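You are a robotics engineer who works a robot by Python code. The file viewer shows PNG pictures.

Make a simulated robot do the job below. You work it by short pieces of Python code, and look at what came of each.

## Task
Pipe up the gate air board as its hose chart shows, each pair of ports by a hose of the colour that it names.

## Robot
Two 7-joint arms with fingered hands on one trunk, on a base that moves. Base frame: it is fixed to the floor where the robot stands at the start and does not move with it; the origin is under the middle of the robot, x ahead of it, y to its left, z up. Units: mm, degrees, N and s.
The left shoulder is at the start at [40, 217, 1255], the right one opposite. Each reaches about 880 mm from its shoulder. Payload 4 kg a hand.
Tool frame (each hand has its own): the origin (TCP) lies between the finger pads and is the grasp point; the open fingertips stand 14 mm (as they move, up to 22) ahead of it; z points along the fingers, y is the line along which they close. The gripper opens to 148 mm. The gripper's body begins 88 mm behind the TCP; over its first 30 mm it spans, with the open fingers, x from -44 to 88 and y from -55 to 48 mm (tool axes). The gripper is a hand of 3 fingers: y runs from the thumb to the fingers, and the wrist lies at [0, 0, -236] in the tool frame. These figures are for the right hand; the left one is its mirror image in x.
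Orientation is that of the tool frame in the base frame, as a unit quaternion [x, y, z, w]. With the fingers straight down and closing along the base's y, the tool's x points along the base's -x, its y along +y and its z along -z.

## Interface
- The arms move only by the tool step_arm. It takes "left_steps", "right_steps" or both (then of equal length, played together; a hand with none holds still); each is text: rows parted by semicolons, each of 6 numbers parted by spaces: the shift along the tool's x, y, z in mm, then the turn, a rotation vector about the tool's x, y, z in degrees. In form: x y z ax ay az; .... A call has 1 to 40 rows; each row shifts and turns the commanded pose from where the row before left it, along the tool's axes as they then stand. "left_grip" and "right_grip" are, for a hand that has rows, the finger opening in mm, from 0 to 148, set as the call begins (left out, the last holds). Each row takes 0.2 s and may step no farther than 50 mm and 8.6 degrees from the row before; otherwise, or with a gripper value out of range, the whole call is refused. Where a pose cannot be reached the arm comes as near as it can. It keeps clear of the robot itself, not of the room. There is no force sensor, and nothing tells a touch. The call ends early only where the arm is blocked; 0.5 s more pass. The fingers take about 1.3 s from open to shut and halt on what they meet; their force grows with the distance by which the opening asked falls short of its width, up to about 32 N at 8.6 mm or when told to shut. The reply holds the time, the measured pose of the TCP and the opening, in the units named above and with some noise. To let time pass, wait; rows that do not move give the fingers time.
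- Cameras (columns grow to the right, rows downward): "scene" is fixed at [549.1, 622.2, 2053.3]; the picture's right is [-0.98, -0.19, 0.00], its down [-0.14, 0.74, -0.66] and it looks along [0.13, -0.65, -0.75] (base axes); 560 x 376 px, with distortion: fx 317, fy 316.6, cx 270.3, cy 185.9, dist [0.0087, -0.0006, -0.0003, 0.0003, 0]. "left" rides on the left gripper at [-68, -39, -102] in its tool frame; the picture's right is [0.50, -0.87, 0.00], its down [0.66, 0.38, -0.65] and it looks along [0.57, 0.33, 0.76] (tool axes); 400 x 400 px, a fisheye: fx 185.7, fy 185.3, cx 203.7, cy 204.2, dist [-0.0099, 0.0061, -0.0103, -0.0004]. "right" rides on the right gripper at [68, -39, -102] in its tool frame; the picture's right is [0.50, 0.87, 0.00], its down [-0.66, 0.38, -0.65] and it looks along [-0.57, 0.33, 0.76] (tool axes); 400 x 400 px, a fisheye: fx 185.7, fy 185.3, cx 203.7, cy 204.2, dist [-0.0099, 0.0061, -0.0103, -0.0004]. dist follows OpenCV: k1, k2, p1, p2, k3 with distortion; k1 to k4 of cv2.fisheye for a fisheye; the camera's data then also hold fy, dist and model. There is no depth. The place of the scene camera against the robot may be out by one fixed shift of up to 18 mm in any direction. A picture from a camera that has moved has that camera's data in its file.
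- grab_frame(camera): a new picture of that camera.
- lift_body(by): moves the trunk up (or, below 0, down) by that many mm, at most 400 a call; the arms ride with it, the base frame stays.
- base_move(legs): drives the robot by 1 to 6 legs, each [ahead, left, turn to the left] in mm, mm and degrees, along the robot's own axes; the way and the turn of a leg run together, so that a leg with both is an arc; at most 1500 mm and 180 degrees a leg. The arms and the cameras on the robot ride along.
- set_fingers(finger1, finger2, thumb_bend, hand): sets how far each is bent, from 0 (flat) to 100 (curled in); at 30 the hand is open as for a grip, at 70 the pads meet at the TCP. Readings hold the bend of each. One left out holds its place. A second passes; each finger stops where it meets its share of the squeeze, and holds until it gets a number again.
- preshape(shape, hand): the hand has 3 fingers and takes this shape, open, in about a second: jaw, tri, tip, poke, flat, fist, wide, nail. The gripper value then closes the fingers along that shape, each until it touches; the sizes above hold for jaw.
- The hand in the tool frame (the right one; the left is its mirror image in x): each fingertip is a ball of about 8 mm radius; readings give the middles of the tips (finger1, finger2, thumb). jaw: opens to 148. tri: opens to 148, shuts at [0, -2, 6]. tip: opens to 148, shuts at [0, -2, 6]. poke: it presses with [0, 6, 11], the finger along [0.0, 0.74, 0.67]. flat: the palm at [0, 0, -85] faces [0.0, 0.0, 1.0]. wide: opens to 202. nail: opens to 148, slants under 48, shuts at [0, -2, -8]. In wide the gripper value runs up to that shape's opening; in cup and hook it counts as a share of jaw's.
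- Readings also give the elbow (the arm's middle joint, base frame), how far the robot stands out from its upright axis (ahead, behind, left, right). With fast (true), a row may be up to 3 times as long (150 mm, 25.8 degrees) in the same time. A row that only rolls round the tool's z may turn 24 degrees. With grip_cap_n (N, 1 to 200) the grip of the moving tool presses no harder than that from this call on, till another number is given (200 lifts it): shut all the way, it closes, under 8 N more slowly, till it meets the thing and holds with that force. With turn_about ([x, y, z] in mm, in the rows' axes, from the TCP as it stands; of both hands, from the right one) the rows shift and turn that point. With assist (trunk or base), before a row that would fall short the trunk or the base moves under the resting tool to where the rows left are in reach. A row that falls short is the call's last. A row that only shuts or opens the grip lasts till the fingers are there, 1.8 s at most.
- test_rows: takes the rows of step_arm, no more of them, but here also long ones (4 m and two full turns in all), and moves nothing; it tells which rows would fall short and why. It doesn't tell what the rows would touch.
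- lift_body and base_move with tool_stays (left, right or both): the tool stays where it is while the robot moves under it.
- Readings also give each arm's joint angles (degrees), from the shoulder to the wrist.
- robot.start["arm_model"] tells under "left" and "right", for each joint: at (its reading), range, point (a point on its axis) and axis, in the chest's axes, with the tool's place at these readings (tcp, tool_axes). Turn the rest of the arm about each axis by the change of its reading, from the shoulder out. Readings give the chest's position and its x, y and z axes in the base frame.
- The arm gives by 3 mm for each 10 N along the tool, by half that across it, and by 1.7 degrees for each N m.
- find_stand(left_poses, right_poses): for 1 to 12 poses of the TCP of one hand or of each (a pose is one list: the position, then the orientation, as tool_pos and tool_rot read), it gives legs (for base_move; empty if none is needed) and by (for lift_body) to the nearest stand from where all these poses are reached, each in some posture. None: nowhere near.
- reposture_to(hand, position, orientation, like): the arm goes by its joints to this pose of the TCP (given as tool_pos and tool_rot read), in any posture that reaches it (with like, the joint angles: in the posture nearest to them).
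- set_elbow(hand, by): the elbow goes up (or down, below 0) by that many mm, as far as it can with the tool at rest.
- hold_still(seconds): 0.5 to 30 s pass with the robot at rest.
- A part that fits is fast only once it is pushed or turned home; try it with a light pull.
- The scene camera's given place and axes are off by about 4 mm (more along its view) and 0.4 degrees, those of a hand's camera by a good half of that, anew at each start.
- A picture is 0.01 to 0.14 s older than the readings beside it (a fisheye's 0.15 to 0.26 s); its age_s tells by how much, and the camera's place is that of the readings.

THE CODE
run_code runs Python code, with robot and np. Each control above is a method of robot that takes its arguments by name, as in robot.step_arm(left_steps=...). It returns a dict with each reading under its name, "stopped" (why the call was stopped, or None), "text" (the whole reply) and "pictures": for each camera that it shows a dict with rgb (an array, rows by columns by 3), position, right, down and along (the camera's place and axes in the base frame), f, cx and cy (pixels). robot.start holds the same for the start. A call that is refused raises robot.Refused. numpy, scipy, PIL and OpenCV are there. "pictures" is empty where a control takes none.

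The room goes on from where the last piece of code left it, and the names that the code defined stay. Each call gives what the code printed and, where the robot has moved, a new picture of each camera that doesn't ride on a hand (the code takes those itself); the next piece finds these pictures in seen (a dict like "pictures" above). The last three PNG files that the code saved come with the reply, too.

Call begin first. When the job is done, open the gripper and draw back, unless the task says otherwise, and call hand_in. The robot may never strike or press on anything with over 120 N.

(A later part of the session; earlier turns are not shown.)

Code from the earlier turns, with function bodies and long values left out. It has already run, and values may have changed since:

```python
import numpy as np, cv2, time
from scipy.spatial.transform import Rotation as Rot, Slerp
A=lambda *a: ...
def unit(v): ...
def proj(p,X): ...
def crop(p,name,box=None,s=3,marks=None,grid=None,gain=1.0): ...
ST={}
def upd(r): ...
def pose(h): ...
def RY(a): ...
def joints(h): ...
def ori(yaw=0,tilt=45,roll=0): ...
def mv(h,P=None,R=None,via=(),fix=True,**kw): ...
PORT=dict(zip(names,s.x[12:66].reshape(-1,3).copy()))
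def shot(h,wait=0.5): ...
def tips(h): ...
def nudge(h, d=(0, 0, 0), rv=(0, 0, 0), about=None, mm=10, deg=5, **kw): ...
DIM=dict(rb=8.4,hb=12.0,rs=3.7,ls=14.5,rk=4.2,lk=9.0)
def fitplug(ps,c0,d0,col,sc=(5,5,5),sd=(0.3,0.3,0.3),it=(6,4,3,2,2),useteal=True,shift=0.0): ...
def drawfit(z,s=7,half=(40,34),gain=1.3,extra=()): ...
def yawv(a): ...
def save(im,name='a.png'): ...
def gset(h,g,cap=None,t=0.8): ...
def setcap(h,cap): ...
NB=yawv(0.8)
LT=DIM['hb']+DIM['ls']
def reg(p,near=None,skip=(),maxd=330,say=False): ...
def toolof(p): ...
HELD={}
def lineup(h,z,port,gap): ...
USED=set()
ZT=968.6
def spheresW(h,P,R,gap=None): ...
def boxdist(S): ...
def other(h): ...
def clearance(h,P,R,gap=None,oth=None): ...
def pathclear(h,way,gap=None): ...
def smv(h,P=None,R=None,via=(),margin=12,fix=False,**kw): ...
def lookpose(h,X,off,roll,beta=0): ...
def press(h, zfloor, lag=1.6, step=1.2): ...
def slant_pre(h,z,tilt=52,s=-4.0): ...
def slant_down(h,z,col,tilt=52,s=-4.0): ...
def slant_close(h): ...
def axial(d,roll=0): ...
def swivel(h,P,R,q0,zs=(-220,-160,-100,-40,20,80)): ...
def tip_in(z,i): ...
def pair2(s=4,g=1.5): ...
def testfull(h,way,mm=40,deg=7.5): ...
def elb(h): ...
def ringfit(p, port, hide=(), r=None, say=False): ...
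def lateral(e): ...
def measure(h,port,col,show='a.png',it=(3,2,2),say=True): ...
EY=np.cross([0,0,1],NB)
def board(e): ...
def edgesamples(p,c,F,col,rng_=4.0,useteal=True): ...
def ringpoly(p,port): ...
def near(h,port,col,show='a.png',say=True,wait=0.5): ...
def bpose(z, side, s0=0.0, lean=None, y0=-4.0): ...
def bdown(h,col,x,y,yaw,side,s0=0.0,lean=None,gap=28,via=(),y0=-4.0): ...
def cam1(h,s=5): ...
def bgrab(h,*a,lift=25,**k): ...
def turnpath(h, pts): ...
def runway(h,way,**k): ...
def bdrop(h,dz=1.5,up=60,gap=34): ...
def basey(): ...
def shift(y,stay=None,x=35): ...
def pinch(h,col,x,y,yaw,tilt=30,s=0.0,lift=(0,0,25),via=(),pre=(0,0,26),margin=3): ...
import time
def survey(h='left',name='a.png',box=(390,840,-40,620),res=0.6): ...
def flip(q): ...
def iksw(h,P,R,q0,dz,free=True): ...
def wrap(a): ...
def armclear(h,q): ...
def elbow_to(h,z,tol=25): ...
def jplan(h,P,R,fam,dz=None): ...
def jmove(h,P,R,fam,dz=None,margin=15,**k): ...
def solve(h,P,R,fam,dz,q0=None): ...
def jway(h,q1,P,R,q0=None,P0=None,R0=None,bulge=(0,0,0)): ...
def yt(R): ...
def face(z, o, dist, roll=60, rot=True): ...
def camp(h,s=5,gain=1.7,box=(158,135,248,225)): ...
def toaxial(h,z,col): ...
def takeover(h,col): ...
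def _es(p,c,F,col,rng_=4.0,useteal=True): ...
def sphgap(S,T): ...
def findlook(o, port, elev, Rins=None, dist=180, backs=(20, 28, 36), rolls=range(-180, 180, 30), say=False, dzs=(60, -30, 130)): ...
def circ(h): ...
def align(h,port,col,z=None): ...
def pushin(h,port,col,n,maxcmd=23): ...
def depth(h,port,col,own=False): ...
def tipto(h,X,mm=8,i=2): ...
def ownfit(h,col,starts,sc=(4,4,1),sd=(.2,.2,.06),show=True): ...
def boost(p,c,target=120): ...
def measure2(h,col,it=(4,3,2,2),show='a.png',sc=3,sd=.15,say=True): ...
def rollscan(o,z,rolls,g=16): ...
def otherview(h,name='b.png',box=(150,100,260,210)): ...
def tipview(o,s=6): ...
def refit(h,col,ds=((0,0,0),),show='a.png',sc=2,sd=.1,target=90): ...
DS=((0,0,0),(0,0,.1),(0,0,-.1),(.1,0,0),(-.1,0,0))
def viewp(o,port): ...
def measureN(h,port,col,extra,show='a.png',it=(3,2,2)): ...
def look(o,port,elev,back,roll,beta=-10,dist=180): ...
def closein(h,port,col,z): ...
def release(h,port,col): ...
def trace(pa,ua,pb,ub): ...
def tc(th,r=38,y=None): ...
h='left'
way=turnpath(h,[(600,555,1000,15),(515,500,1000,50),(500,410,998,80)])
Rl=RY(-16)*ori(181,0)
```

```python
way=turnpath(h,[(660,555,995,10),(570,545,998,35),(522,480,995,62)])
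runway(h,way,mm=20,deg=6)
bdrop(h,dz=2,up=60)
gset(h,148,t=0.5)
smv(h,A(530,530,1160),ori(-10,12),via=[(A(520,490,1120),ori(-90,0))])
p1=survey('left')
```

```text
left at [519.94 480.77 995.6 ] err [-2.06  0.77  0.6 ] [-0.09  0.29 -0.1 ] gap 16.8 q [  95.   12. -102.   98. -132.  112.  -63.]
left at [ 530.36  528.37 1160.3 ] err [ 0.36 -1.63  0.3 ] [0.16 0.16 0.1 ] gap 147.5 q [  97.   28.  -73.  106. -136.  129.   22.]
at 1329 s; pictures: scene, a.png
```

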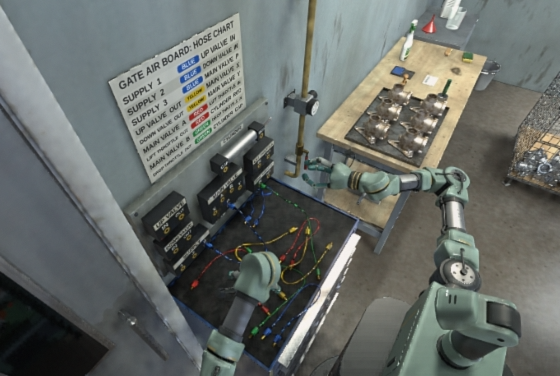

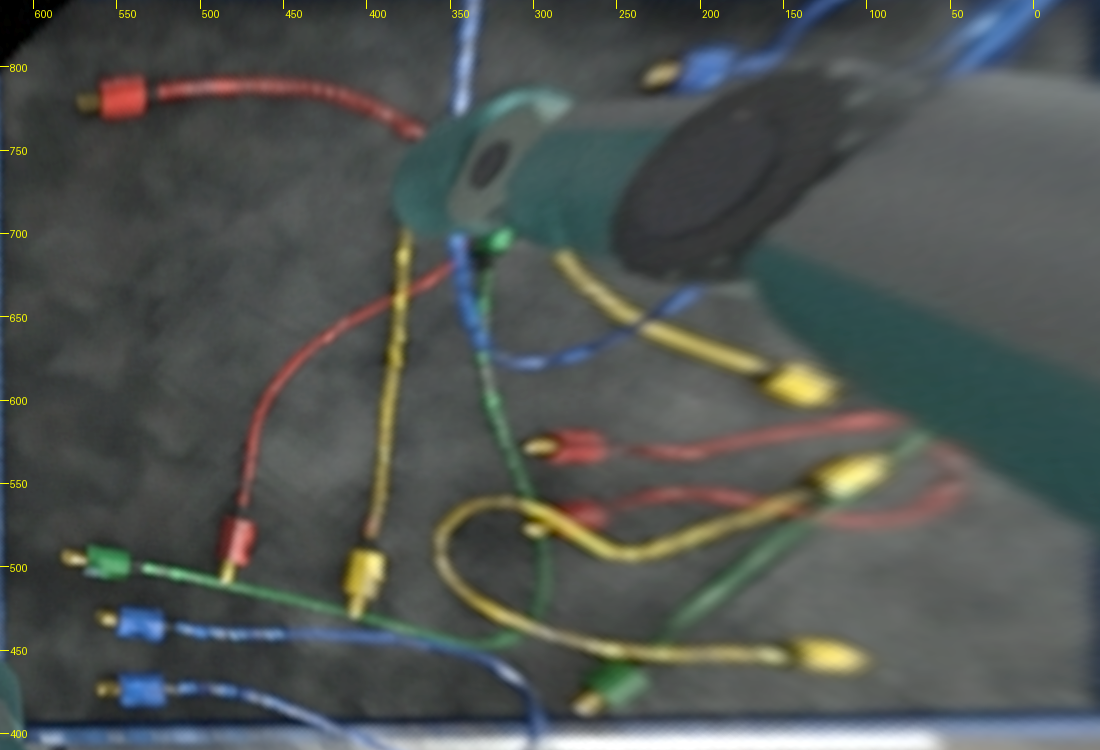

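```python
src='''
HO={}
def tostem(h,col,rolls=(0,15,30,45,60),pre=None,dz=0,roll=None):
    # the other hand takes the stem of the plug that h holds
    o=other(h);sg=1 if o=='left' else -1
    P,R=pose(h);c=P+R.apply(HELD['c']);d=R.apply(HELD['d']);S=spheresW(h,P,R)
    sc=[]
    for r in rolls:
        R1=axial(-d,sg*r);sc.append(round(float(sphgap(S,spheresW(o,c+d*(LT+1),R1,16))),1))
    if roll is None:
        good=[r for r,s in zip(rolls,sc) if s>=min(max(sc)-1.0,2.5)];roll=sg*good[0]
    print('rolls',dict(zip(rolls,sc)),'->',roll)
    Rl=axial(-d,roll);gset(o,19,cap=12,t=0.5)
    if pre is not None: smv(o,pre,pose(o)[1])
    jmove(o,c+d*(LT+85)+A(-15,0,10),Rl,1,dz);smv(o,c+d*(LT+50),Rl)
    z=refit(h,col,DS,show=None,sc=3,sd=.15);face(z,o,22,roll=roll)
    z=refit(h,col,((0,0,0),(0,0,.08),(0,0,-.08)),show=None,sc=2,sd=.1);I=[drawfit(z,5,half=(42,40),gain=1.3)]
    t=tip_in(z,1)
    if np.linalg.norm(t-A(0,0,22))>7 or z['rms']>1.2: save(I[0]);raise Exception('stem not where expected')
    face(z,o,9,roll=roll)
    z=measure2(h,col,it=(3,2,2),sc=1.0,sd=.05,show=None);t=tip_in(z,1)
    if np.linalg.norm(t-A(0,0,9))>5: save(drawfit(z));raise Exception('stem not where expected')
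    Po,Ro=toolof(z['ps'][1]);HO['e']=z['tip']-(Po+Ro.apply(t));HO['tip']=z['tip'];HO['d']=z['d']
    face(z,o,0.8,rot=False)
    def tv():
        p=shot(o);P,R=toolof(p);return np.array(crop(p,None,(171,145,235,225),s=5,gain=1.7,marks=proj(p,[P,P+R.apply([0,0,14])])))
    I.append(tv())
    gset(o,0,cap=6,t=1.0);gset(o,0,cap=16,t=0.6);I.append(tv())
    print('stem grip',tips(o).ravel(),'radius %.1f'%np.hypot(*(tips(o)[:,:2]-circ(o)).T).mean(),'e',HO['e']);save(np.hstack(I))
def ownsee(h,col,c0,d0,ds=((0,0,0),)):
    p=shot(h);P,R=toolof(p);q=boost(p,c0,90);best=None
    for e in ds:
        z=fitplug([q],c0,unit(d0+A(e)),col,it=(5,3,2,2),sc=(2,2,2),sd=(.07,.07,.07));s=len(z['S'][0])/(0.4+z['rms'])
        if best is None or s>best[0]: best=(s,z)
    z=best[1];v=z['c']-p['position'];c=p['position']+unit(v)*np.linalg.norm(c0-p['position'])
    HELD['c']=R.inv().apply(c-P);HELD['d']=R.inv().apply(z['d'])
    print('own view: plug at',HELD['c'],HELD['d'],'moved',c-c0,'size says %.1f farther'%(np.linalg.norm(v)-np.linalg.norm(c0-p['position'])),z['n'],'rms %.2f'%z['rms'])
    return c,z['d'],z
def heldby(o):
    P,R=pose(o);d=-R.apply([0,0,1]);return P+R.apply(np.r_[circ(o),0.5])+HO['e']-d*LT,d
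def regrip(h,col,mode='slant'):
    o=other(h);c,d=heldby(o);I=[]
    if mode=='slant':
        upd(robot.set_fingers(hand=h,finger1=61,finger2=61,thumb_bend=64));elbow_to(h,1200)
        c,d,z=ownsee(h,col,c,d,DS);I.append(drawfit(z,5,half=(42,40),gain=1.3))
        P,R=pose(h);Rf=axial(d,0);R1=Rot.from_rotvec((Rf*R.inv()).as_rotvec()*0.45)*R
        mv(h,c-R1.apply([0,2.5,13]),R1,fix=False,mm=10,deg=5);gset(h,34,t=0.6)
        mv(h,c-Rf.apply([0,0,15]),Rf,fix=False,mm=10,deg=5)
    else:
        b=ST[h+'_bend'];i=0 if HELD['d'][0]*tips(h)[0,0]>0 else 1;f=[60,60];f[i]=b[i]-4
        upd(robot.set_fingers(hand=h,finger1=float(f[0]),finger2=float(f[1]),thumb_bend=60))
        up=-pose(h)[1].apply([0,0,1]);nudge(h,-d*3+up*6,mm=4);nudge(h,-d*12+up*34,mm=8);gset(h,38,t=0.5)
        c,d,z=ownsee(h,col,c,d,DS);I.append(drawfit(z,5,half=(42,40),gain=1.3))
        smv(h,c-d*45+A(0,0,40),pose(h)[1],margin=5);Rf=axial(d,0)
        jmove(h,c-d*45+A(0,0,20),Rf,1,-60)
        nudge(h,c-Rf.apply([0,0,24])-pose(h)[0],mm=6);gset(h,34,t=0.5)
    c,d1,z=ownsee(h,col,c,d,DS);d=unit(d+d1);Rf=axial(d,0);P,R=pose(h)
    nudge(h,c-Rf.apply([0,0,9.5])-P,(Rf*R.inv()).as_rotvec(degrees=True),mm=4,deg=3)
    c,d1,z=ownsee(h,col,c,d);e=HELD['c']-A(0,0,9)
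    if np.linalg.norm(e)>1.2: nudge(h,pose(h)[1].apply(e));c,d1,z=ownsee(h,col,c,d)
    I.append(drawfit(z,5,half=(42,40),gain=1.3));I.append(np.array(crop(shot(o),None,(161,135,245,215),s=5,gain=1.7)));save(np.hstack(I));return z
def takeover(h,col):
    o=other(h)
    gset(h,0,cap=6,t=1.0);gset(h,0,cap=20,t=0.6);r=np.hypot(*(tips(h)[:,:2]-circ(h)).T).mean();print('closed',tips(h).ravel(),'radius %.1f'%r,circ(h))
    if not 11.8<r<17.5: raise Exception('odd grip')
    gset(o,30,t=0.6);nudge(o,pose(o)[1].apply([0,0,-45]),mm=15)
    HELD['c']=np.r_[circ(h)*0.7,9];HELD['d']=A(0,0,1)
    return np.hstack([camp(h,gain=1.5),camp(o,gain=1.5,box=(158,105,248,195))])
def toport(h,port,gap=75,dz=-40):
    elbow_to(h,1200);jmove(h,PORT[port]-NB*(34+gap),ori(0.8,88),-1,dz);elbow_to(h,max(1190,PORT[port][2]-20))
def pushin(h,port,col,n,maxcmd=23):
    cmd=n['e'][0];I=[]
    def step(d):
        nonlocal cmd
        nudge(h,NB*d,mm=2);cmd+=d;n=near(h,port,col,show=None,say=False);print('  cmd %.1f seen'%cmd,n['e'],'own %.1f'%n['e0'][0]);return n
    n=step(3.6-cmd)
    if n['e'][0]<1.5:
        nudge(h,-NB*7,mm=3);save(n['im']);raise Exception('blocked at the face')
    n=step(3.0);setcap(h,32);gset(h,0,cap=32,t=0.5)
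    while cmd<maxcmd:
        n=step(3.0 if cmd<14 else 2.0)
        if n['e'][0]>11.0 and cmd-n['e'][0]>7: break
        if n['e'][0]<4.0: nudge(h,-NB*(cmd-n['e'][0]),mm=3);save(n['im']);raise Exception('jammed early')
    I.append(n['im']);deep=n['e'][0]
    if deep<=11.0:
        nudge(h,-NB*(cmd-deep),mm=3);save(n['im']);raise Exception('not home')
    nudge(h,NB*(deep-cmd-0.5),mm=2);cmd=deep-0.5;n=step(-3.0);I.append(n['im']);ok=n['e'][0]>max(deep-1.2,10.6)
    nudge(h,NB*3,mm=2);save(np.vstack(I));print('SEATED' if ok else 'PULLED OUT');return ok
def release(h,port,col):
    gset(h,34,t=0.8);nudge(h,(-30,0,8),mm=8);USED.add(port)
    po=reg(shot(other(h)),skip=(port,));ph=reg(shot(h,0),skip=(port,))
    z=fitplug([ph,po],PORT[port]-NB*(DIM['hb']+1.2),NB,col,it=(3,2,2),sc=(2,1,1),sd=(.03,.03,.03),shift=0.5)
    print('seated',port,'depth/lateral',lateral(z['tip']-PORT[port]),z['d'],z['n'],'rms %.2f'%z['rms'],'single view %.1f'%depth(h,port,col)[0])
    save(drawfit(z,5,half=(45,35),gain=1.5),'b.png');nudge(h,(-45,0,5),mm=12)
'''
open('lib13.py','w').write(src);exec(src)
gset('left',20,t=0.5)
shift(560)
h='right'
print(pose('right')[0],pose('left')[0])
z=dict(c=A(466,537,ZT),d=yawv(90));P,R=slant_pre(h,z,52,-4)
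print(solve(h,P+A(0,0,26),R,1,0))
jplan(h,A(500,480,1150),R,1,0);
```

```text
base [ 32.91 558.9    0.  ] -23.6
[ 601.43  206.1  1271.3 ] [ 530.18  649.37 1159.7 ]
(array([  92.64,   42.79, -114.36,  114.42,  -66.61,   26.12,  -53.37]), np.float64(29.58396360491993), array([ 360.48,  110.53, 1254.37]))
q [ 90.  78. -77. 130.  46. -60. -95.] -> [ 89.  50. -81. 109. -75.  64. -57.] box [ 500.  227. 1150.] [ 594.  480. 1262.] hand clr {} arm clr {}
at 1334 s; pictures: scene
```

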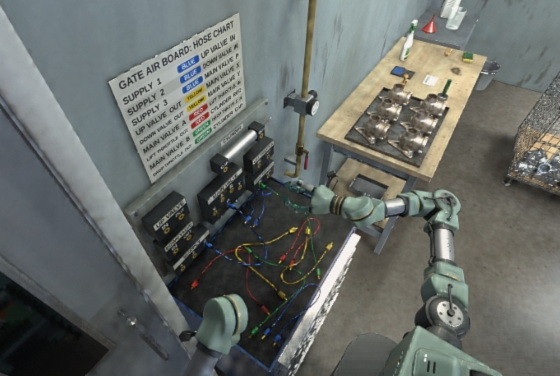

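```python
smv('left',A(520,730,1190),pose('left')[1])
jmove(h,A(490,480,1130),R,1,-40)
z=pinch(h,'blue',466,537,90,tilt=52,s=-4.0,lift=(0,0,25),via=[(A(466,520,1050),R)])
print(joints(h),elb(h))
```

```text
left at [ 517.51  731.89 1189.8 ] err [-2.49  1.89 -0.2 ] [0. 0. 0.] gap 19.3 q [ 101.   40.  -73.  110. -132.  130.   15.]
q [ 90.  78. -77. 130.  46. -60. -95.] -> [ 79.  51. -71. 112. -83.  68. -55.] box [ 490.  228. 1130.] [ 593.  480. 1260.] hand clr {} arm clr {}
right at [ 489.75  481.59 1129.7 ] err [-0.25  1.59 -0.3 ] [-0.12 -0.26  0.08] gap 34.2 q [ 121.   45. -131.  113.  -30.   37.  -82.]
elbow [ 315.91   97.73 1382.5 ]
right at [ 467.46  532.09 1008.2 ] err [ 1.46 -0.8   3.1 ] [ 0.35 -0.    0.03] gap 43.8 q [ 104.   38. -130.  115.  -32.   16.  -79.]
plug [468.29 534.54 969.91] yaw 82.4 [(53, 26)] rms 0.44
down [-1.15 -0.54 -0.5 ] [ 15.8   8.7   5.5 -15.3   9.5   6.    0.2 -18.8   5.8]
closed [ 14.6   7.2   5.7 -14.2   8.    4.7   0.4  -8.2   5.8] [66.0, 66.0, 69.0]
held [ 13.1   6.8   6.5 -14.2   6.5   6.2   0.   -6.6   4.2] [1.44 3.92 8.94] [ 0.   -0.62  0.79]
[ 106.8   37.3 -136.2  120.6  -28.6    2.1  -71. ] [ 371.69  138.08 1321.4 ]
at 1365 s; pictures: scene, a.png
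```

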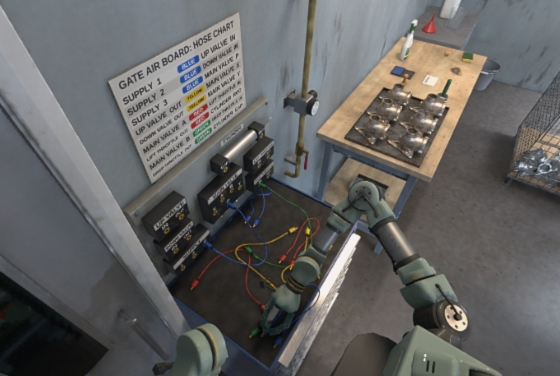

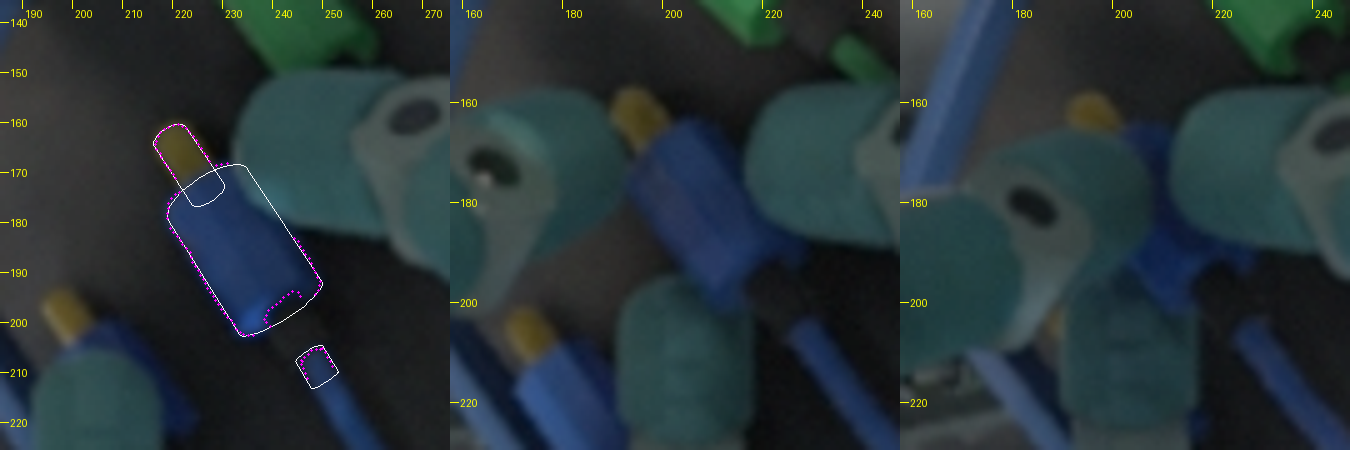

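```python
smv(h,A(555,520,1110),ori(88,52),via=[(A(500,535,1045),ori(86,52))],mm=20)
print(joints(h),elb(h))
elbow_to(h,1220);print(joints(h),tips(h).ravel())
HELD['c']=A(0.5,5,11.5);HELD['d']=unit([0,-0.55,0.83])
tostem(h,'blue',pre=A(500,720,1170))
```

```text
right at [ 553.22  520.03 1109.8 ] err [-1.78  0.03 -0.2 ] [0.01 0.11 0.04] gap 3.5 q [ 113.   36. -126.   99.  -28.   38.  -83.]
[ 113.2   36.5 -125.7   99.3  -28.3   38.1  -83.3] [ 363.65  143.87 1359.3 ]
[ 82.2  41.7 -78.5  99.3 -81.2  62.8 -56.9] [ 13.1   6.8   6.5 -14.2   6.5   6.2   0.   -6.6   4.2]
rolls {0: 2.5, 15: 2.9, 30: 4.2, 45: 6.1, 60: 8.5} -> 0
left at [ 500.44  719.2  1172.8 ] err [ 0.44 -0.8   2.8 ] [ 0.09 -0.07  0.01] gap 19.3 q [  98.   39.  -71.  116. -134.  131.   20.]
q [  98.   39.  -71.  116. -134.  131.   20.] -> [  94.   40. -134.   85.   19.   76. -161.] box [ 503.  636. 1100.] [ 543.  715. 1169.] hand clr {'handle': 15} arm clr {'handle': 22}
left at [ 544.26  636.16 1098.6 ] err [ 1.43  0.56 -1.5 ] [-0.19 -0.04  0.05] gap 19.3 q [ 38.  33. -30.  86. -70.  80. -98.]
elbow [ 293.21  961.71 1027.1 ]
left at [ 556.74  601.36 1093.5 ] err [0.2  0.63 0.68] [-0.12  0.05 -0.01] gap 19.3 q [ 40.  29. -32.  84. -72.  78. -97.]
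c [ 552.49  527.33 1095.86] d [ 0.08  1.   -0.01] [(16, 24), (22, 0)] rms 0.64 off [ 1.92 -2.  ] | held [-1.6   6.36 14.13] [ 0.05 -0.61  0.79] | tip in other [ 1.3  -0.67 50.7 ]
c [ 551.99  527.63 1095.21] d [ 0.09  1.   -0.01] [(18, 24), (27, 11)] rms 0.61 off [ 3.68 -3.66] | held [-1.98  6.75 14.74] [ 0.05 -0.61  0.79] | tip in other [ 0.41 -0.79 21.66]
c [ 552.36  527.33 1095.98] d [ 0.08  1.   -0.02] [(19, 24), (18, 14)] rms 0.69 off [ 3.57 -2.68] | held [-1.56  6.34 14.09] [ 0.05 -0.6   0.8 ] | tip in other [-0.46  1.31  8.97]
stem grip [-9.7  6.1  6.1  7.5  4.3  4.8  0.1 -9.1  5.4] radius 9.8 e [ 0.13  1.24 -2.99]
at 1388 s; pictures: scene, a.png
```

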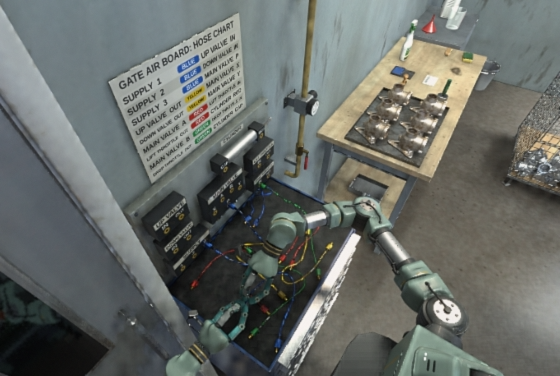

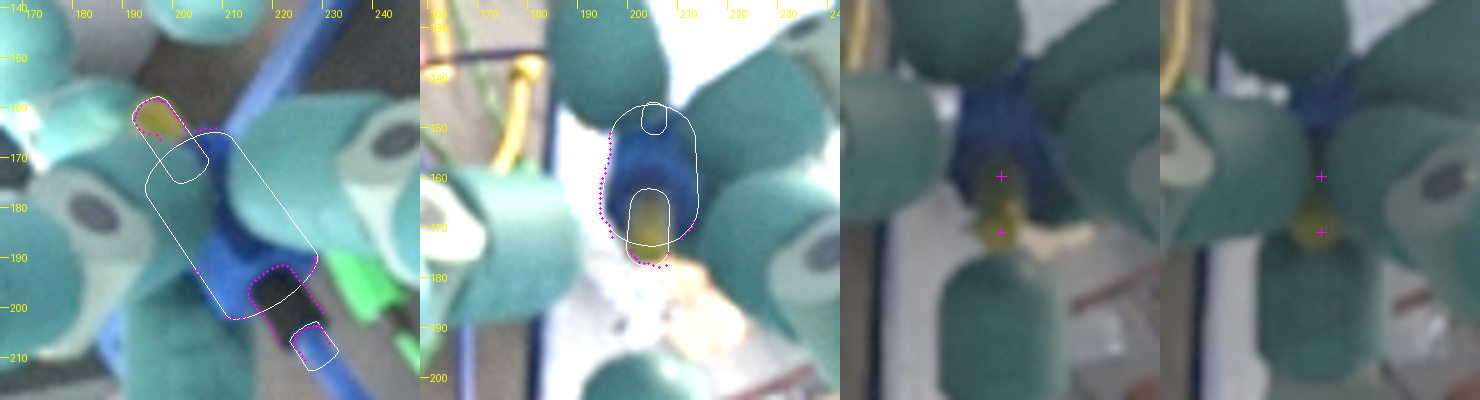

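```python
z=regrip('right','blue','slant');print(joints('right'),elb('right'),tips('left').ravel())
```

```text
own view: plug at [-3.29  5.74 14.96] [ 0.15 -0.57  0.81] moved [-2.38  2.13  2.71] size says -5.9 farther [(38, 0)] rms 0.46
right at [ 549.98  515.92 1103.1 ] err [ 0.29 -1.73 -0.42] [-0.    0.18 -0.26] gap 21.9 q [ 62.  44. -61. 103. -79.  55. -61.]
right at [ 547.4   515.35 1095.8 ] err [-0.77  1.4  -1.22] [-0.2  -0.17  0.02] gap 33.7 q [ 43.  42. -47. 102. -65.  46. -78.]
own view: plug at [ 1.56 -3.62 14.23] [0.04 0.02 1.  ] moved [0.4  0.9  2.22] size says 0.4 farther [(26, 0)] rms 0.31
own view: plug at [-0.25  0.17  9.7 ] [0.01 0.   1.  ] moved [-0.87 -0.71 -1.11] size says 1.4 farther [(29, 0)] rms 0.50
[ 43.2  41.8 -47.3 103.6 -65.8  43.  -74.7] [ 285.99  115.11 1066.6 ] [-9.1  5.5  5.1  7.2  4.9  4.9  0.5 -8.4  4.9]
at 1398 s; pictures: scene, a.png
```

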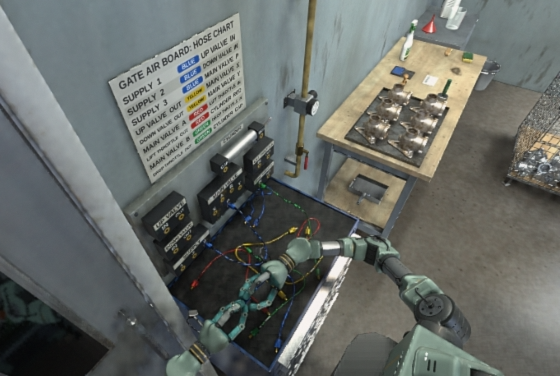

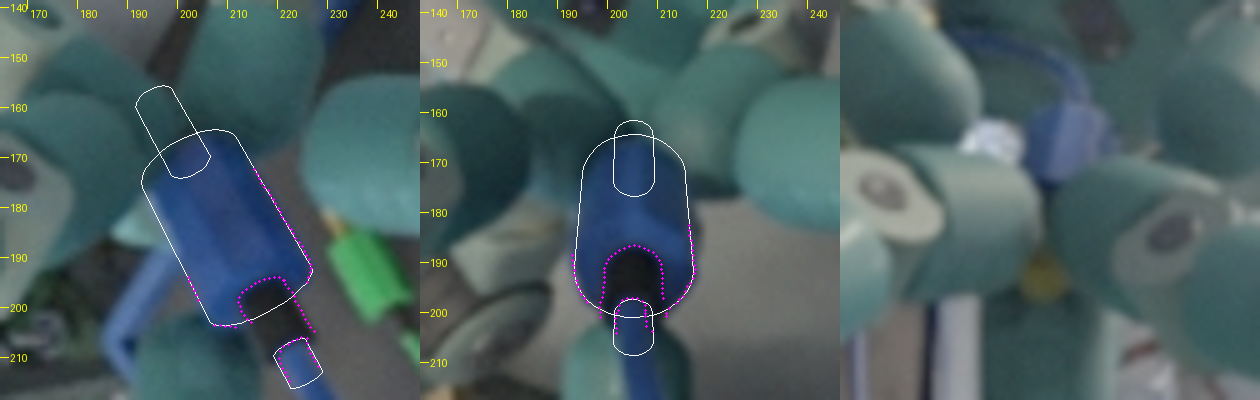

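```python
src='''
def hosespheres():
    S=[]
    for k in USED:
        for a,b,r in((12,0,9),(30,0,6),(55,-4,6),(80,-15,7),(105,-32,9),(130,-58,12),(150,-90,14)): S.append(np.r_[PORT[k]-NB*a+A(0,0,b),r])
    return A(S)
def look(o,port,elev,back,roll,beta=-8,dist=185):
    sg=1 if o=='left' else -1;e,b=np.radians(elev),np.radians(back)
    return lookpose(o,PORT[port]-NB*20,dist*(-NB*np.sin(b)+np.cos(b)*(EY*sg*np.cos(e)+A(0,0,np.sin(e)))),sg*roll,beta)
def findlook(o,port,elevs,Rins=None,dists=(185,215),backs=(20,27,34),rolls=range(-180,180,15),say=True,dzs=(60,-30,130),n=5,want=55,hose=True):
    h=other(o);Rins=Rins or ori(0.8,88);out=[];H=hosespheres()
    T=np.vstack([spheresW(h,PORT[port]-NB*g,Rins,14) for g in(20,50,75)]+[spheresW(h,PORT[port]-NB*g+A(0,0,12),Rins,34) for g in(52,98)])
    for elev in elevs:
     for dist in dists:
      for back in backs:
        for roll in rolls:
            for beta in(3,-8):
                P,R=look(o,port,elev,back,roll,beta,dist);S=spheresW(o,P,R,20);c=min(min(boxdist(S).values()),sphgap(S,T)+4);ch=sphgap(S,H) if hose else 99
                if c>18 and ch>5: out.append((min(c,32)+0.3*min(ch,25)-0.6*back-0.12*dist-0.25*abs(elev-want)+(0 if beta>0 else -2),c,ch,(elev,back,roll,beta,dist),P,R))
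    out.sort(key=lambda a:-a[0]);res=[]
    for sc,c,ch,a,P,R in out[:60]:
        for dz in dzs:
            q,m,E=solve(o,P,R,1,dz,joints(o))
            if m>10 and q[3]>35 and q[5]>20 and min(armclear(o,q).values())>20:
                res.append(dict(P=P,R=R,q=q,dz=dz,c=c,a=a,m=m))
                if say: print(a,'clr %.0f hose %.0f'%(c,ch),'dz',dz,q.round(),'m %.0f'%m,P.round(),yt(R))
                break
        if len(res)>=n: break
    return res
'''
open('lib13.py','a').write(src);exec(src)
save(takeover('right','blue'))
smv('left',pose('left')[0]+A(-35,70,70),pose('left')[1])
toport('right','S2')
crop(shot('right'),'b.png',None,s=2,gain=1.3)
t0=time.time();Ls=findlook('left','S2',(45,60));print(time.time()-t0)
```

```text
closed [ 11.8   7.    5.3  -9.5   6.1   4.8   0.2 -14.3   4.6] radius 13.2 [ 1.48 -1.19]
left at [ 521.3   666.45 1164.6 ] err [-0.05 -0.5  -2.7 ] [0.06 0.17 0.18] gap 31.0 q [ 43.  40. -28.  94. -69.  84. -88.]
q [  77.   49.  -98.  104.    8.   29. -130.] -> [  85.   20. -113.  110.   26. -112.  -32.] box [ 557.  505. 1100.] [ 675.  519. 1105.] hand clr {} arm clr {}
right at [ 676.91  507.65 1103.3 ] err [ 1.62  2.27 -2.02] [-0.4   0.02  0.25] gap 14.7 q [ 58.  22. -76. 111.   6. -99. -71.]
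elbow [ 374.58  229.48 1078.8 ]
(60, 27, -75, -8, 215) clr 42 hose 121 dz 60 [  98.   12.  -75.   70. -115.   74.   69.] m 35 [ 698.  480. 1243.] [-52.  45. -81.]
(60, 27, -90, -8, 215) clr 31 hose 127 dz 60 [  98.   11.  -73.   65. -117.   75.   80.] m 34 [ 720.  486. 1252.] [-49.  47. -94.]
(45, 27, -90, -8, 215) clr 33 hose 134 dz 60 [100.  24. -86.  79. -93.  49.  77.] m 47 [ 700.  517. 1246.] [-58.  58. -93.]
(45, 27, 45, -8, 215) clr 32 hose 138 dz 60 [ 102.   35. -105.   93.  -92.   45.  -55.] m 42 [ 654.  615. 1115.] [-56.  43.  43.]
(60, 27, -90, 3, 215) clr 28 hose 109 dz 60 [  98.    5.  -71.   58. -128.   89.   74.] m 28 [ 724.  495. 1230.] [-41.  37. -88.]
0.701939582824707
at 1415 s; pictures: scene, a.png, b.png
```

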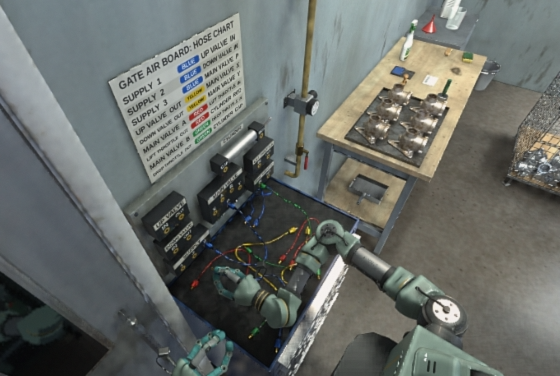

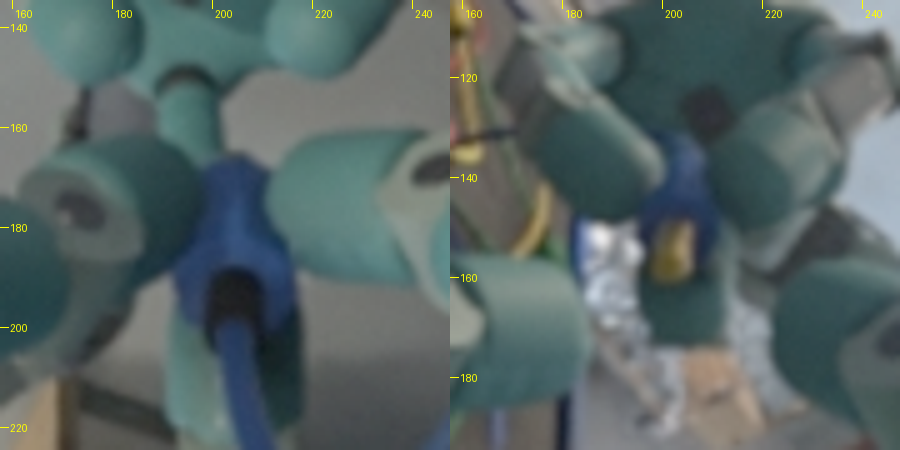

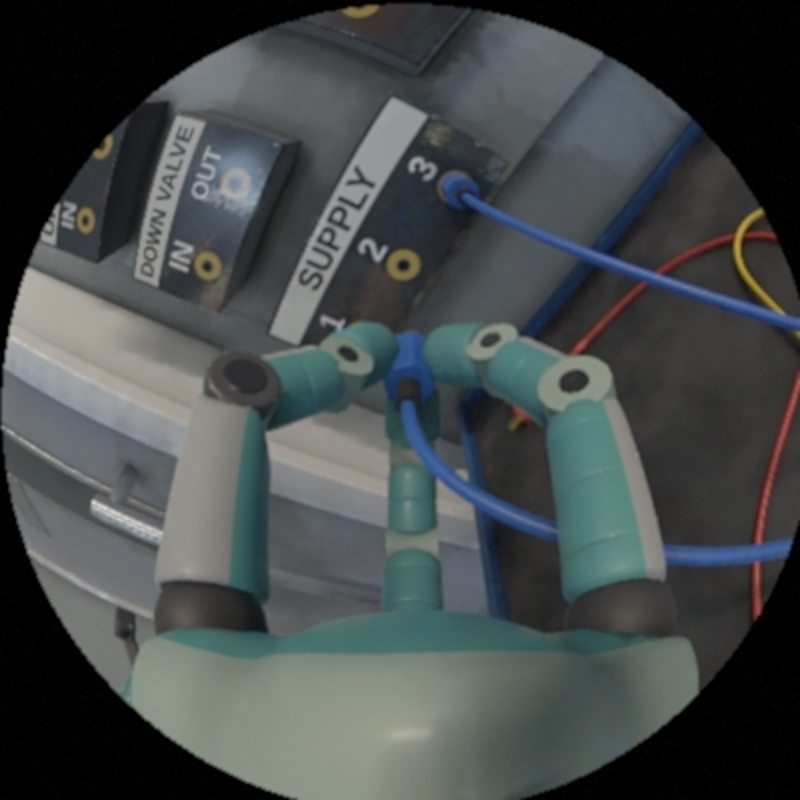

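```python
src='''
def observe(o,L,pre):
    jmove(o,pre,L['R'],1,L['dz']);smv(o,L['P'],L['R'],margin=12)
def approach(h,port,col):
    smv(h,PORT[port]-NB*(34+33),ori(0.8,88),margin=8)
    z=measure(h,port,col,show=None,it=(4,3,2,2));lineup(h,z,port,32)
    z=measure(h,port,col,show=None);save(drawfit(z,6,half=(50,38),gain=1.5,extra=[PORT[port]]),'c.png')
    if z['rms']>0.85 or np.abs(z['e'][1:]).max()>3: raise Exception('poor fit')
    return z
'''
open('lib13.py','a').write(src);exec(src)
observe('left',Ls[3],A(540,640,1150))
z=approach('right','S2','blue')
n=closein('right','S2','blue',z)
```

```text
q [ 43.  40. -28.  94. -69.  84. -88.] -> [ 104.   48.  -96.  121. -109.   56.  -37.] box [ 524.  640. 1150.] [ 540.  663. 1164.] hand clr {} arm clr {}
left at [ 540.68  640.17 1151.3 ] err [0.68 0.17 1.3 ] [0.02 0.1  0.31] gap 31.0 q [  76.   44.  -58.  121. -126.   87.  -50.]
elbow [ 351.27 1011.21 1210.  ]
left at [ 655.2  617.2 1115.5] err [1.29 2.15 0.31] [ 0.27 -0.16 -0.17] gap 31.0 q [  75.   33.  -60.   94. -125.   81.  -67.]
right at [ 718.69  505.17 1104.6 ] err [ 1.41 -0.79 -0.72] [-0.13  0.43  0.24] gap 14.1 q [  82.   20. -107.  102.   19. -100.  -42.]
tip-port [-34.77  -0.93  -1.61] d [ 1.    0.05 -0.07] [(23, 0), (19, 21)] rms 0.56 ring 71 72 held tip [-0.63 -0.31 31.15] [-0.03  0.03  1.  ] px [204.27 167.41]
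tip-port [-33.41  -0.96   0.84] d [ 1.  0. -0.] [(26, 0), (19, 22)] rms 0.61 ring 72 72 held tip [-0.21 -0.16 31.06] [-0.02  0.03  1.  ] px [204.69 167.15]
near [-9.72  0.61  0.33] own [-9.73  0.74  0.14] ringn 40 61 [(11, 13)] miss [0.3, 0.2] tcp [-40.56   1.98  -2.22]
near [-9.7   0.33  0.3 ] own [-9.61  0.59 -0.03] ringn 39 61 [(13, 14)] miss [0.4, 0.3] tcp [-40.58   1.76  -2.32]
near [-0.95  2.4  -0.7 ] own [-1.12  1.87 -0.01] ringn 32 55 [(14, 0)] miss [0.9, 0.6] tcp [-33.61   3.24  -1.52]
near [-3.18 -0.82  1.93] own [-2.96 -0.41  1.42] ringn 30 55 [(12, 3)] miss [0.6, 0.4] tcp [-35.13   0.12   0.68]
near [-2.44 -0.23 -0.31] own [-1.59  0.31 -0.76] ringn 31 55 [(13, 2)] miss [0.3, 0.2] tcp [-33.44   1.25  -2.52]
at 1433 s; pictures: scene, c.png, a.png
```

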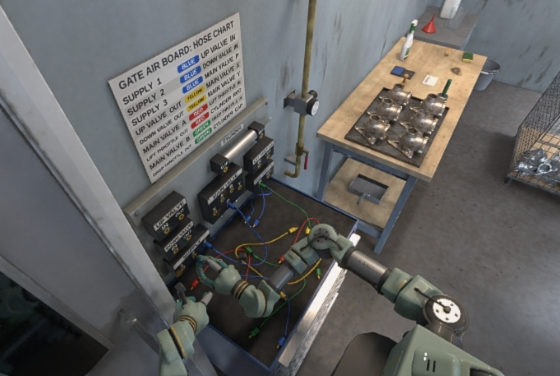

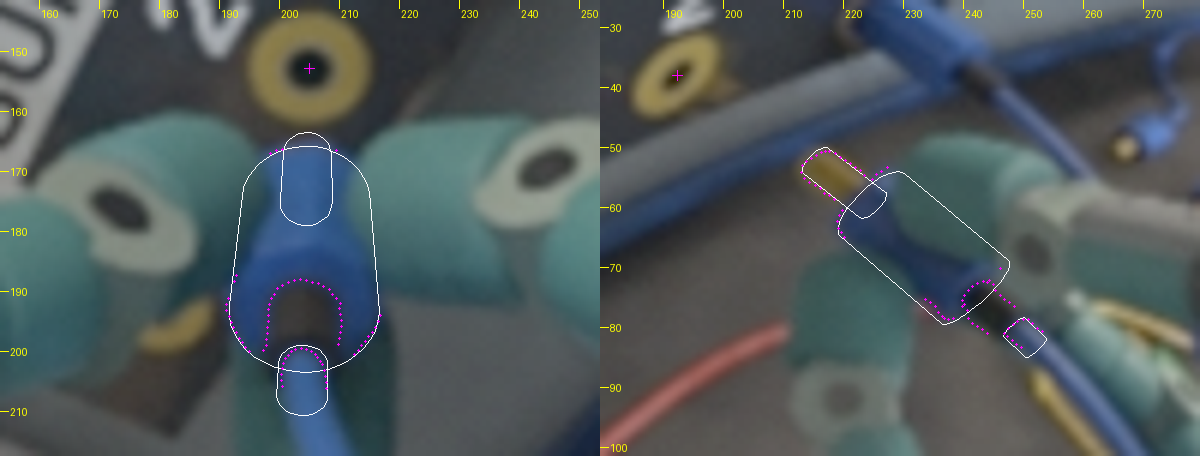

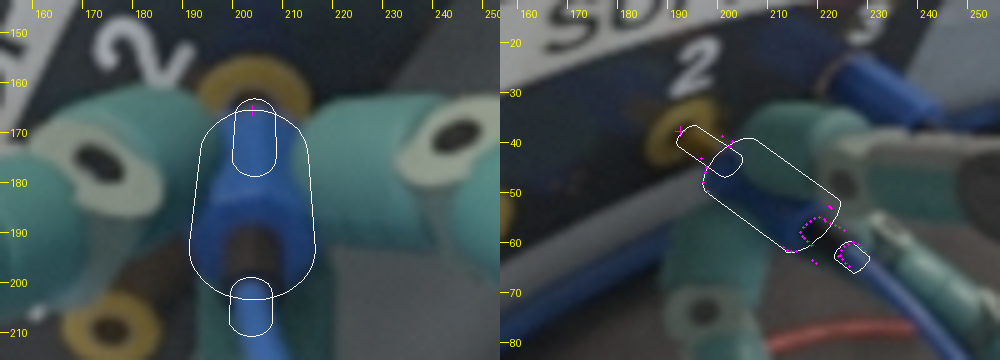

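```python
ok=pushin('right','S2','blue',n)
if ok: release('right','S2','blue')
```

```text
cmd 3.6 seen [ 3.03  0.15 -0.58] own 3.0
  cmd 6.6 seen [ 4.16 -0.1  -0.28] own 4.7
  cmd 9.6 seen [ 7.14 -0.14 -0.03] own 7.7
  cmd 12.6 seen [7.78 0.   0.14] own 8.8
  cmd 15.6 seen [8.52 0.02 0.39] own 10.1
  cmd 17.6 seen [11.69 -0.92  0.53] own 13.8
  cmd 19.6 seen [11.68 -1.28  1.07] own 14.3
  cmd 8.2 seen [10.17 -1.48  0.68] own 11.5
PULLED OUT
at 1449 s; pictures: scene, a.png
```

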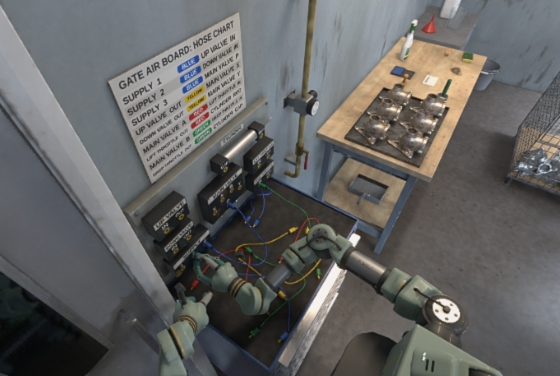

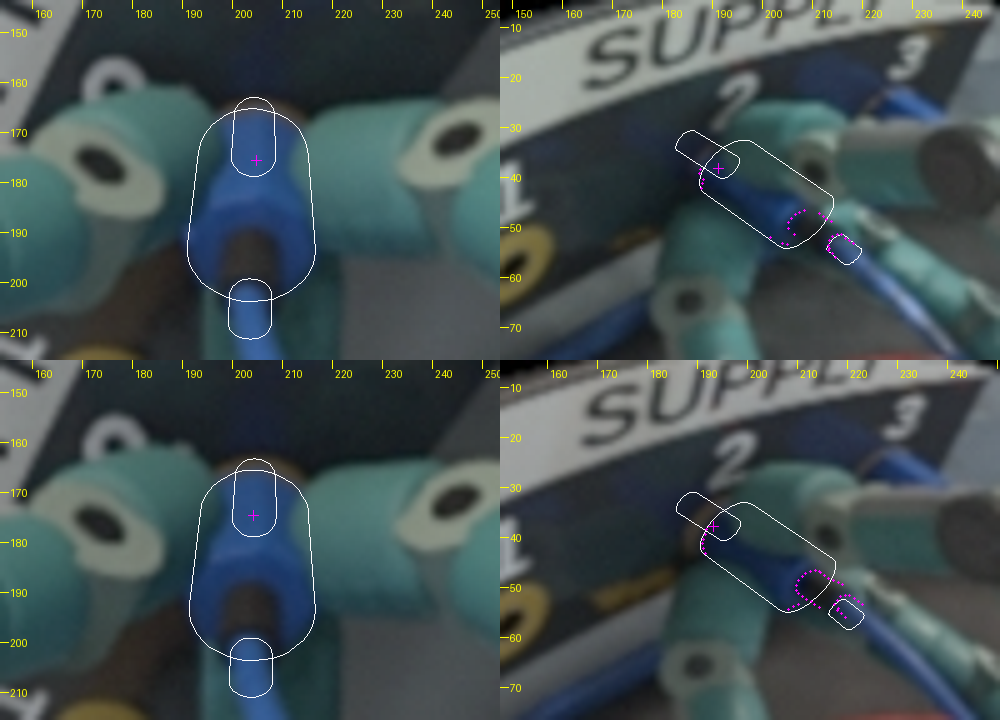

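```python
src='''
def depthfix(p0,port,col,n=2):
    out=[]
    for i in range(n):
        p=dict(p0);p['rgb']=shot(p0['cam'])['rgb']
        z=fitplug([p],PORT[port]-NB*(DIM['hb']+1.5),NB,col,it=(4,3,2,2),sc=(3,.5,.5),sd=(.005,.005,.005));out.append(lateral(z['tip']-PORT[port])[0])
    return float(np.mean(out)),z
'''
open('lib13.py','a').write(src);exec(src)
p0=reg(shot('left'),skip=('S2',));print(p0['regs'],p0['dreg'])
cmd=11.2;I=[]
for d in(0,4,4,2,-8,-2,-2,-2,4):
    if d: nudge('right',NB*d,mm=2)
    cmd+=d;v,z=depthfix(p0,'S2','blue');print('cmd %.1f depth %.2f'%(cmd,v),lateral(pose('right')[0]-PORT['S2']),tips('right')[:,2])
    if cmd>21 or cmd<8: I.append(drawfit(z,9,half=(35,28),gain=1.6))
save(np.hstack(I))
```

```text
['S1'] [ 0.09 -0.68  0.48 -0.02 -0.01 -0.01]
cmd 11.2 depth 10.53 [-20.16  -0.5   -2.02] [4.3 4.4 4.6]
cmd 15.2 depth 10.98 [-19.84  -0.48  -2.02] [4.3 4.4 4.6]
cmd 19.2 depth 13.37 [-17.83   0.68  -0.82] [4.3 4.4 4.6]
cmd 21.2 depth 13.55 [-17.56   0.8   -0.92] [4.3 4.4 4.6]
cmd 13.2 depth 12.50 [-18.29   0.49  -0.52] [4.3 4.4 4.6]
cmd 11.2 depth 12.49 [-19.56   0.94  -1.62] [4.3 4.4 4.6]
cmd 9.2 depth 12.26 [-19.8    0.73  -1.52] [4.3 4.4 4.6]
cmd 7.2 depth 10.68 [-20.83   1.39  -0.92] [4.3 4.4 4.6]
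cmd 11.2 depth 10.86 [-20.59   1.59  -1.32] [4.3 4.4 4.6]
at 1465 s; pictures: scene, a.png
```

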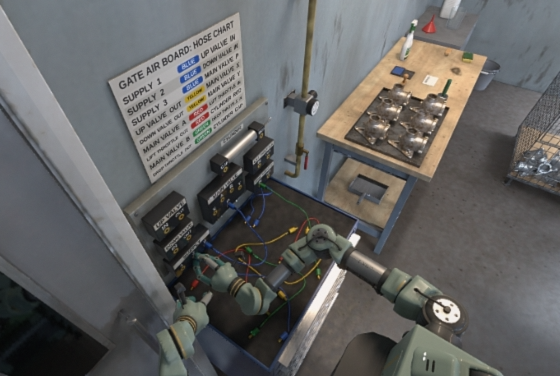

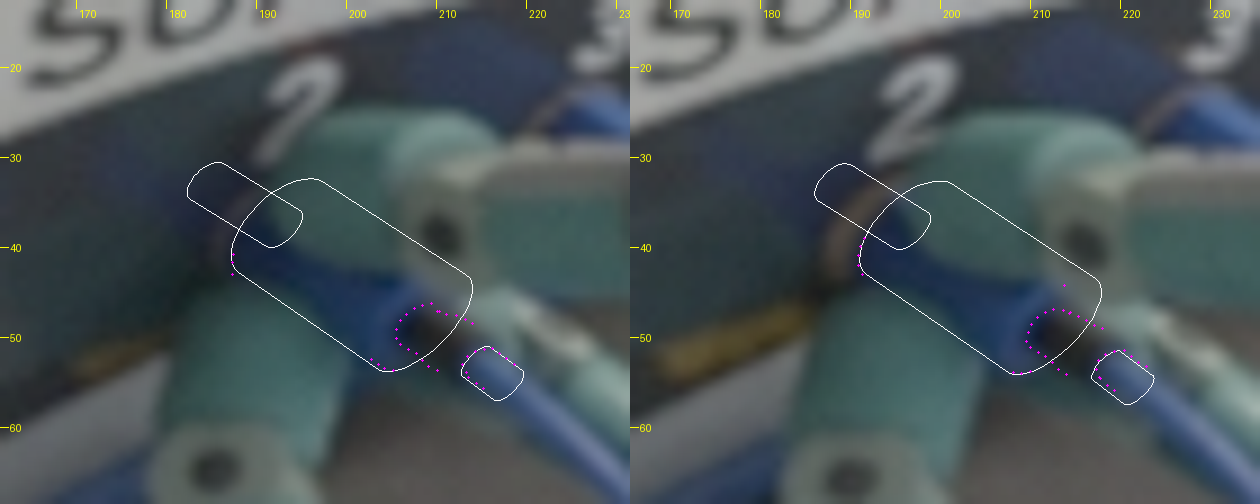

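```python
src='''
def pushin(h,port,col,n,maxcmd=24):
    cmd=n['e'][0];I=[]
    def step(d):
        nonlocal cmd
        nudge(h,NB*d,mm=2);cmd+=d;n=near(h,port,col,show=None,say=False);print('  cmd %.1f seen'%cmd,n['e'],'own %.1f'%n['e0'][0]);return n
    n=step(3.6-cmd)
    if n['e'][0]<1.5:
        nudge(h,-NB*7,mm=3);save(n['im']);raise Exception('blocked at the face')
    n=step(3.0);setcap(h,32);gset(h,0,cap=32,t=0.5)
    while cmd<maxcmd:
        n=step(3.0 if cmd<14 else 2.0)
        if n['e'][0]>11.0 and cmd>19: break
        if n['e'][0]<3.5: nudge(h,-NB*(cmd-n['e'][0]),mm=3);save(n['im']);raise Exception('jammed early')
    I.append(n['im']);deep=n['e'][0]
    if deep<=11.0:
        nudge(h,-NB*(cmd-deep),mm=3);save(n['im']);raise Exception('not home')
    top=cmd
    nudge(h,NB*(12.5-cmd),mm=2);cmd=12.5;n=step(-1.8);I.append(n['im']);ok=n['e'][0]>deep-1.5
    step(top+1-cmd);nudge(h,NB*(13.5-cmd),mm=2);save(np.vstack(I));print('HELD THE PULL' if ok else 'MOVED UNDER PULL');return ok
'''
open('lib13.py','a').write(src);exec(src)
nudge('right',NB*10,mm=2);print(near('right','S2','blue',show=None,say=False)['e'])
nudge('right',-NB*7.5,mm=2);print(near('right','S2','blue',show=None,say=False)['e'])
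release('right','S2','blue')
print([round(depth('right',k,'blue')[0],2) for k in('S2','S2','S3')])
crop(shot('left'),'a.png',(140,0,300,110),s=7,gain=1.5)
```

```text
[11.75 -0.73  0.62]
[11.42 -1.39  0.96]
seated S2 depth/lateral [12.44 -0.03 -0.4 ] [ 1.    0.02 -0.01] [(42, 0), (45, 0)] rms 0.49 single view 12.0
[np.float64(12.06), np.float64(12.17), np.float64(11.39)]
at 1477 s; pictures: scene, b.png, a.png
```

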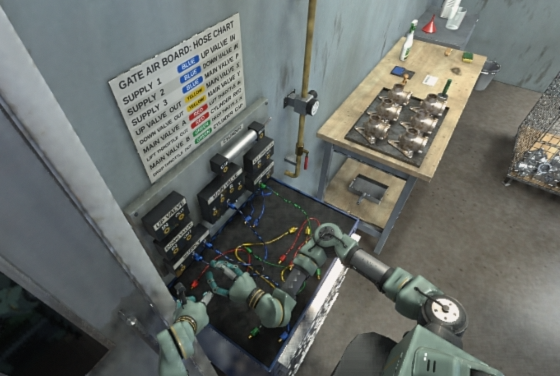

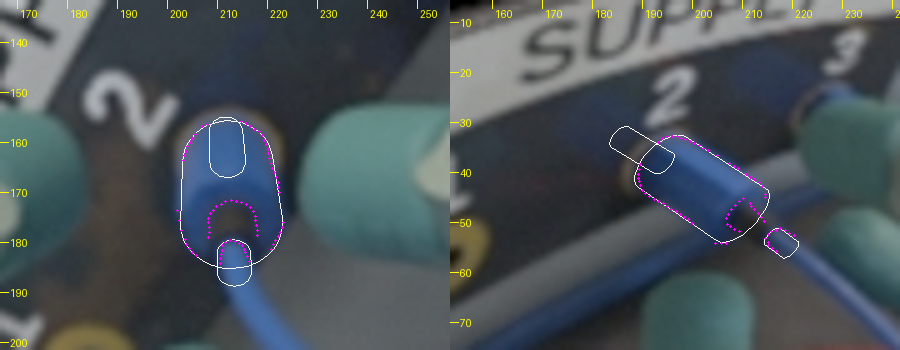

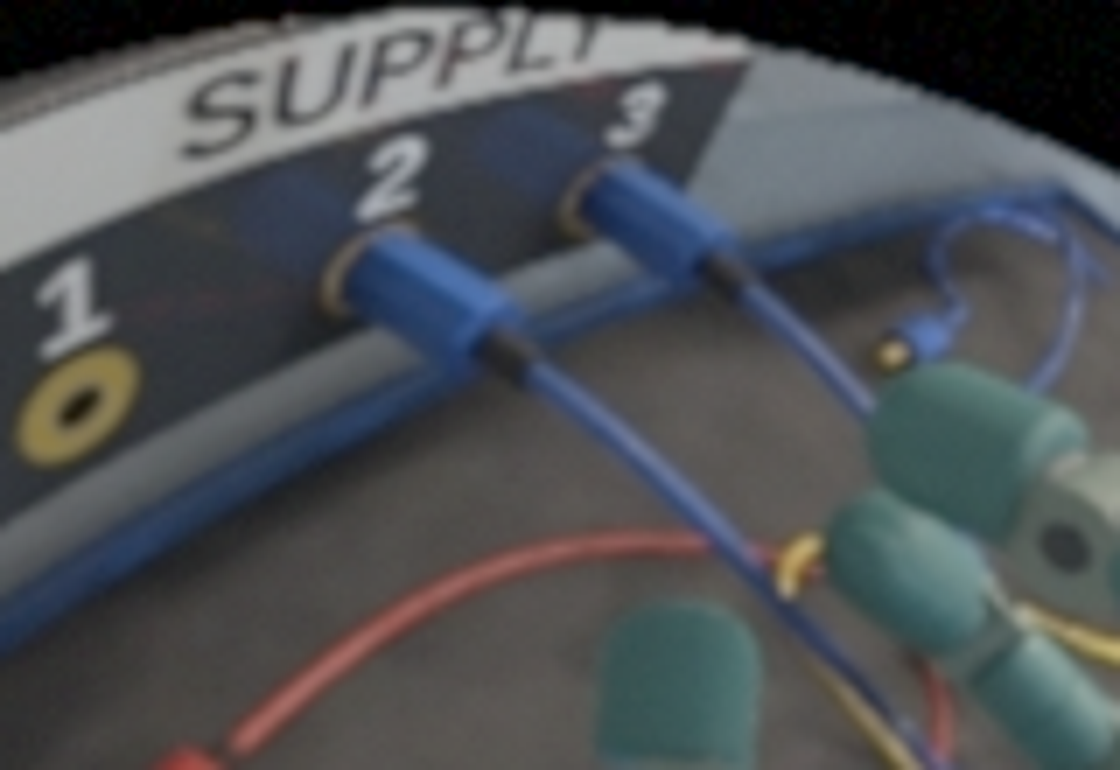

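```python
smv('left',A(560,660,1170),pose('left')[1])
smv('right',A(590,330,1260),ori(5,80),via=[(A(660,490,1190),ori(1,86))])
smv('left',A(520,540,1170),ori(-15,10))
gset('left',148,t=0.5)
p1=survey('left');crop(p1,'b.png',None,s=2,grid=20,gain=1.3)
```

```text
left at [ 556.78  659.41 1172.1 ] err [-3.22 -0.59  2.1 ] [-0.   -0.24  0.04] gap 31.0 q [  78.   45.  -56.  117. -122.   88.  -57.]
right at [ 590.34  332.96 1260.4 ] err [0.34 2.96 0.4 ] [-0.06 -0.14  0.06] gap 34.8 q [102.  60. -94. 141.  46. -90. -65.]
left at [ 522.07  537.76 1167.6 ] err [ 2.07 -2.24 -2.4 ] [-0.38 -0.07  0.17] gap 31.0 q [  97.   11.  -72.   96. -139.  132.   22.]
at 1487 s; pictures: scene, a.png, b.png
```

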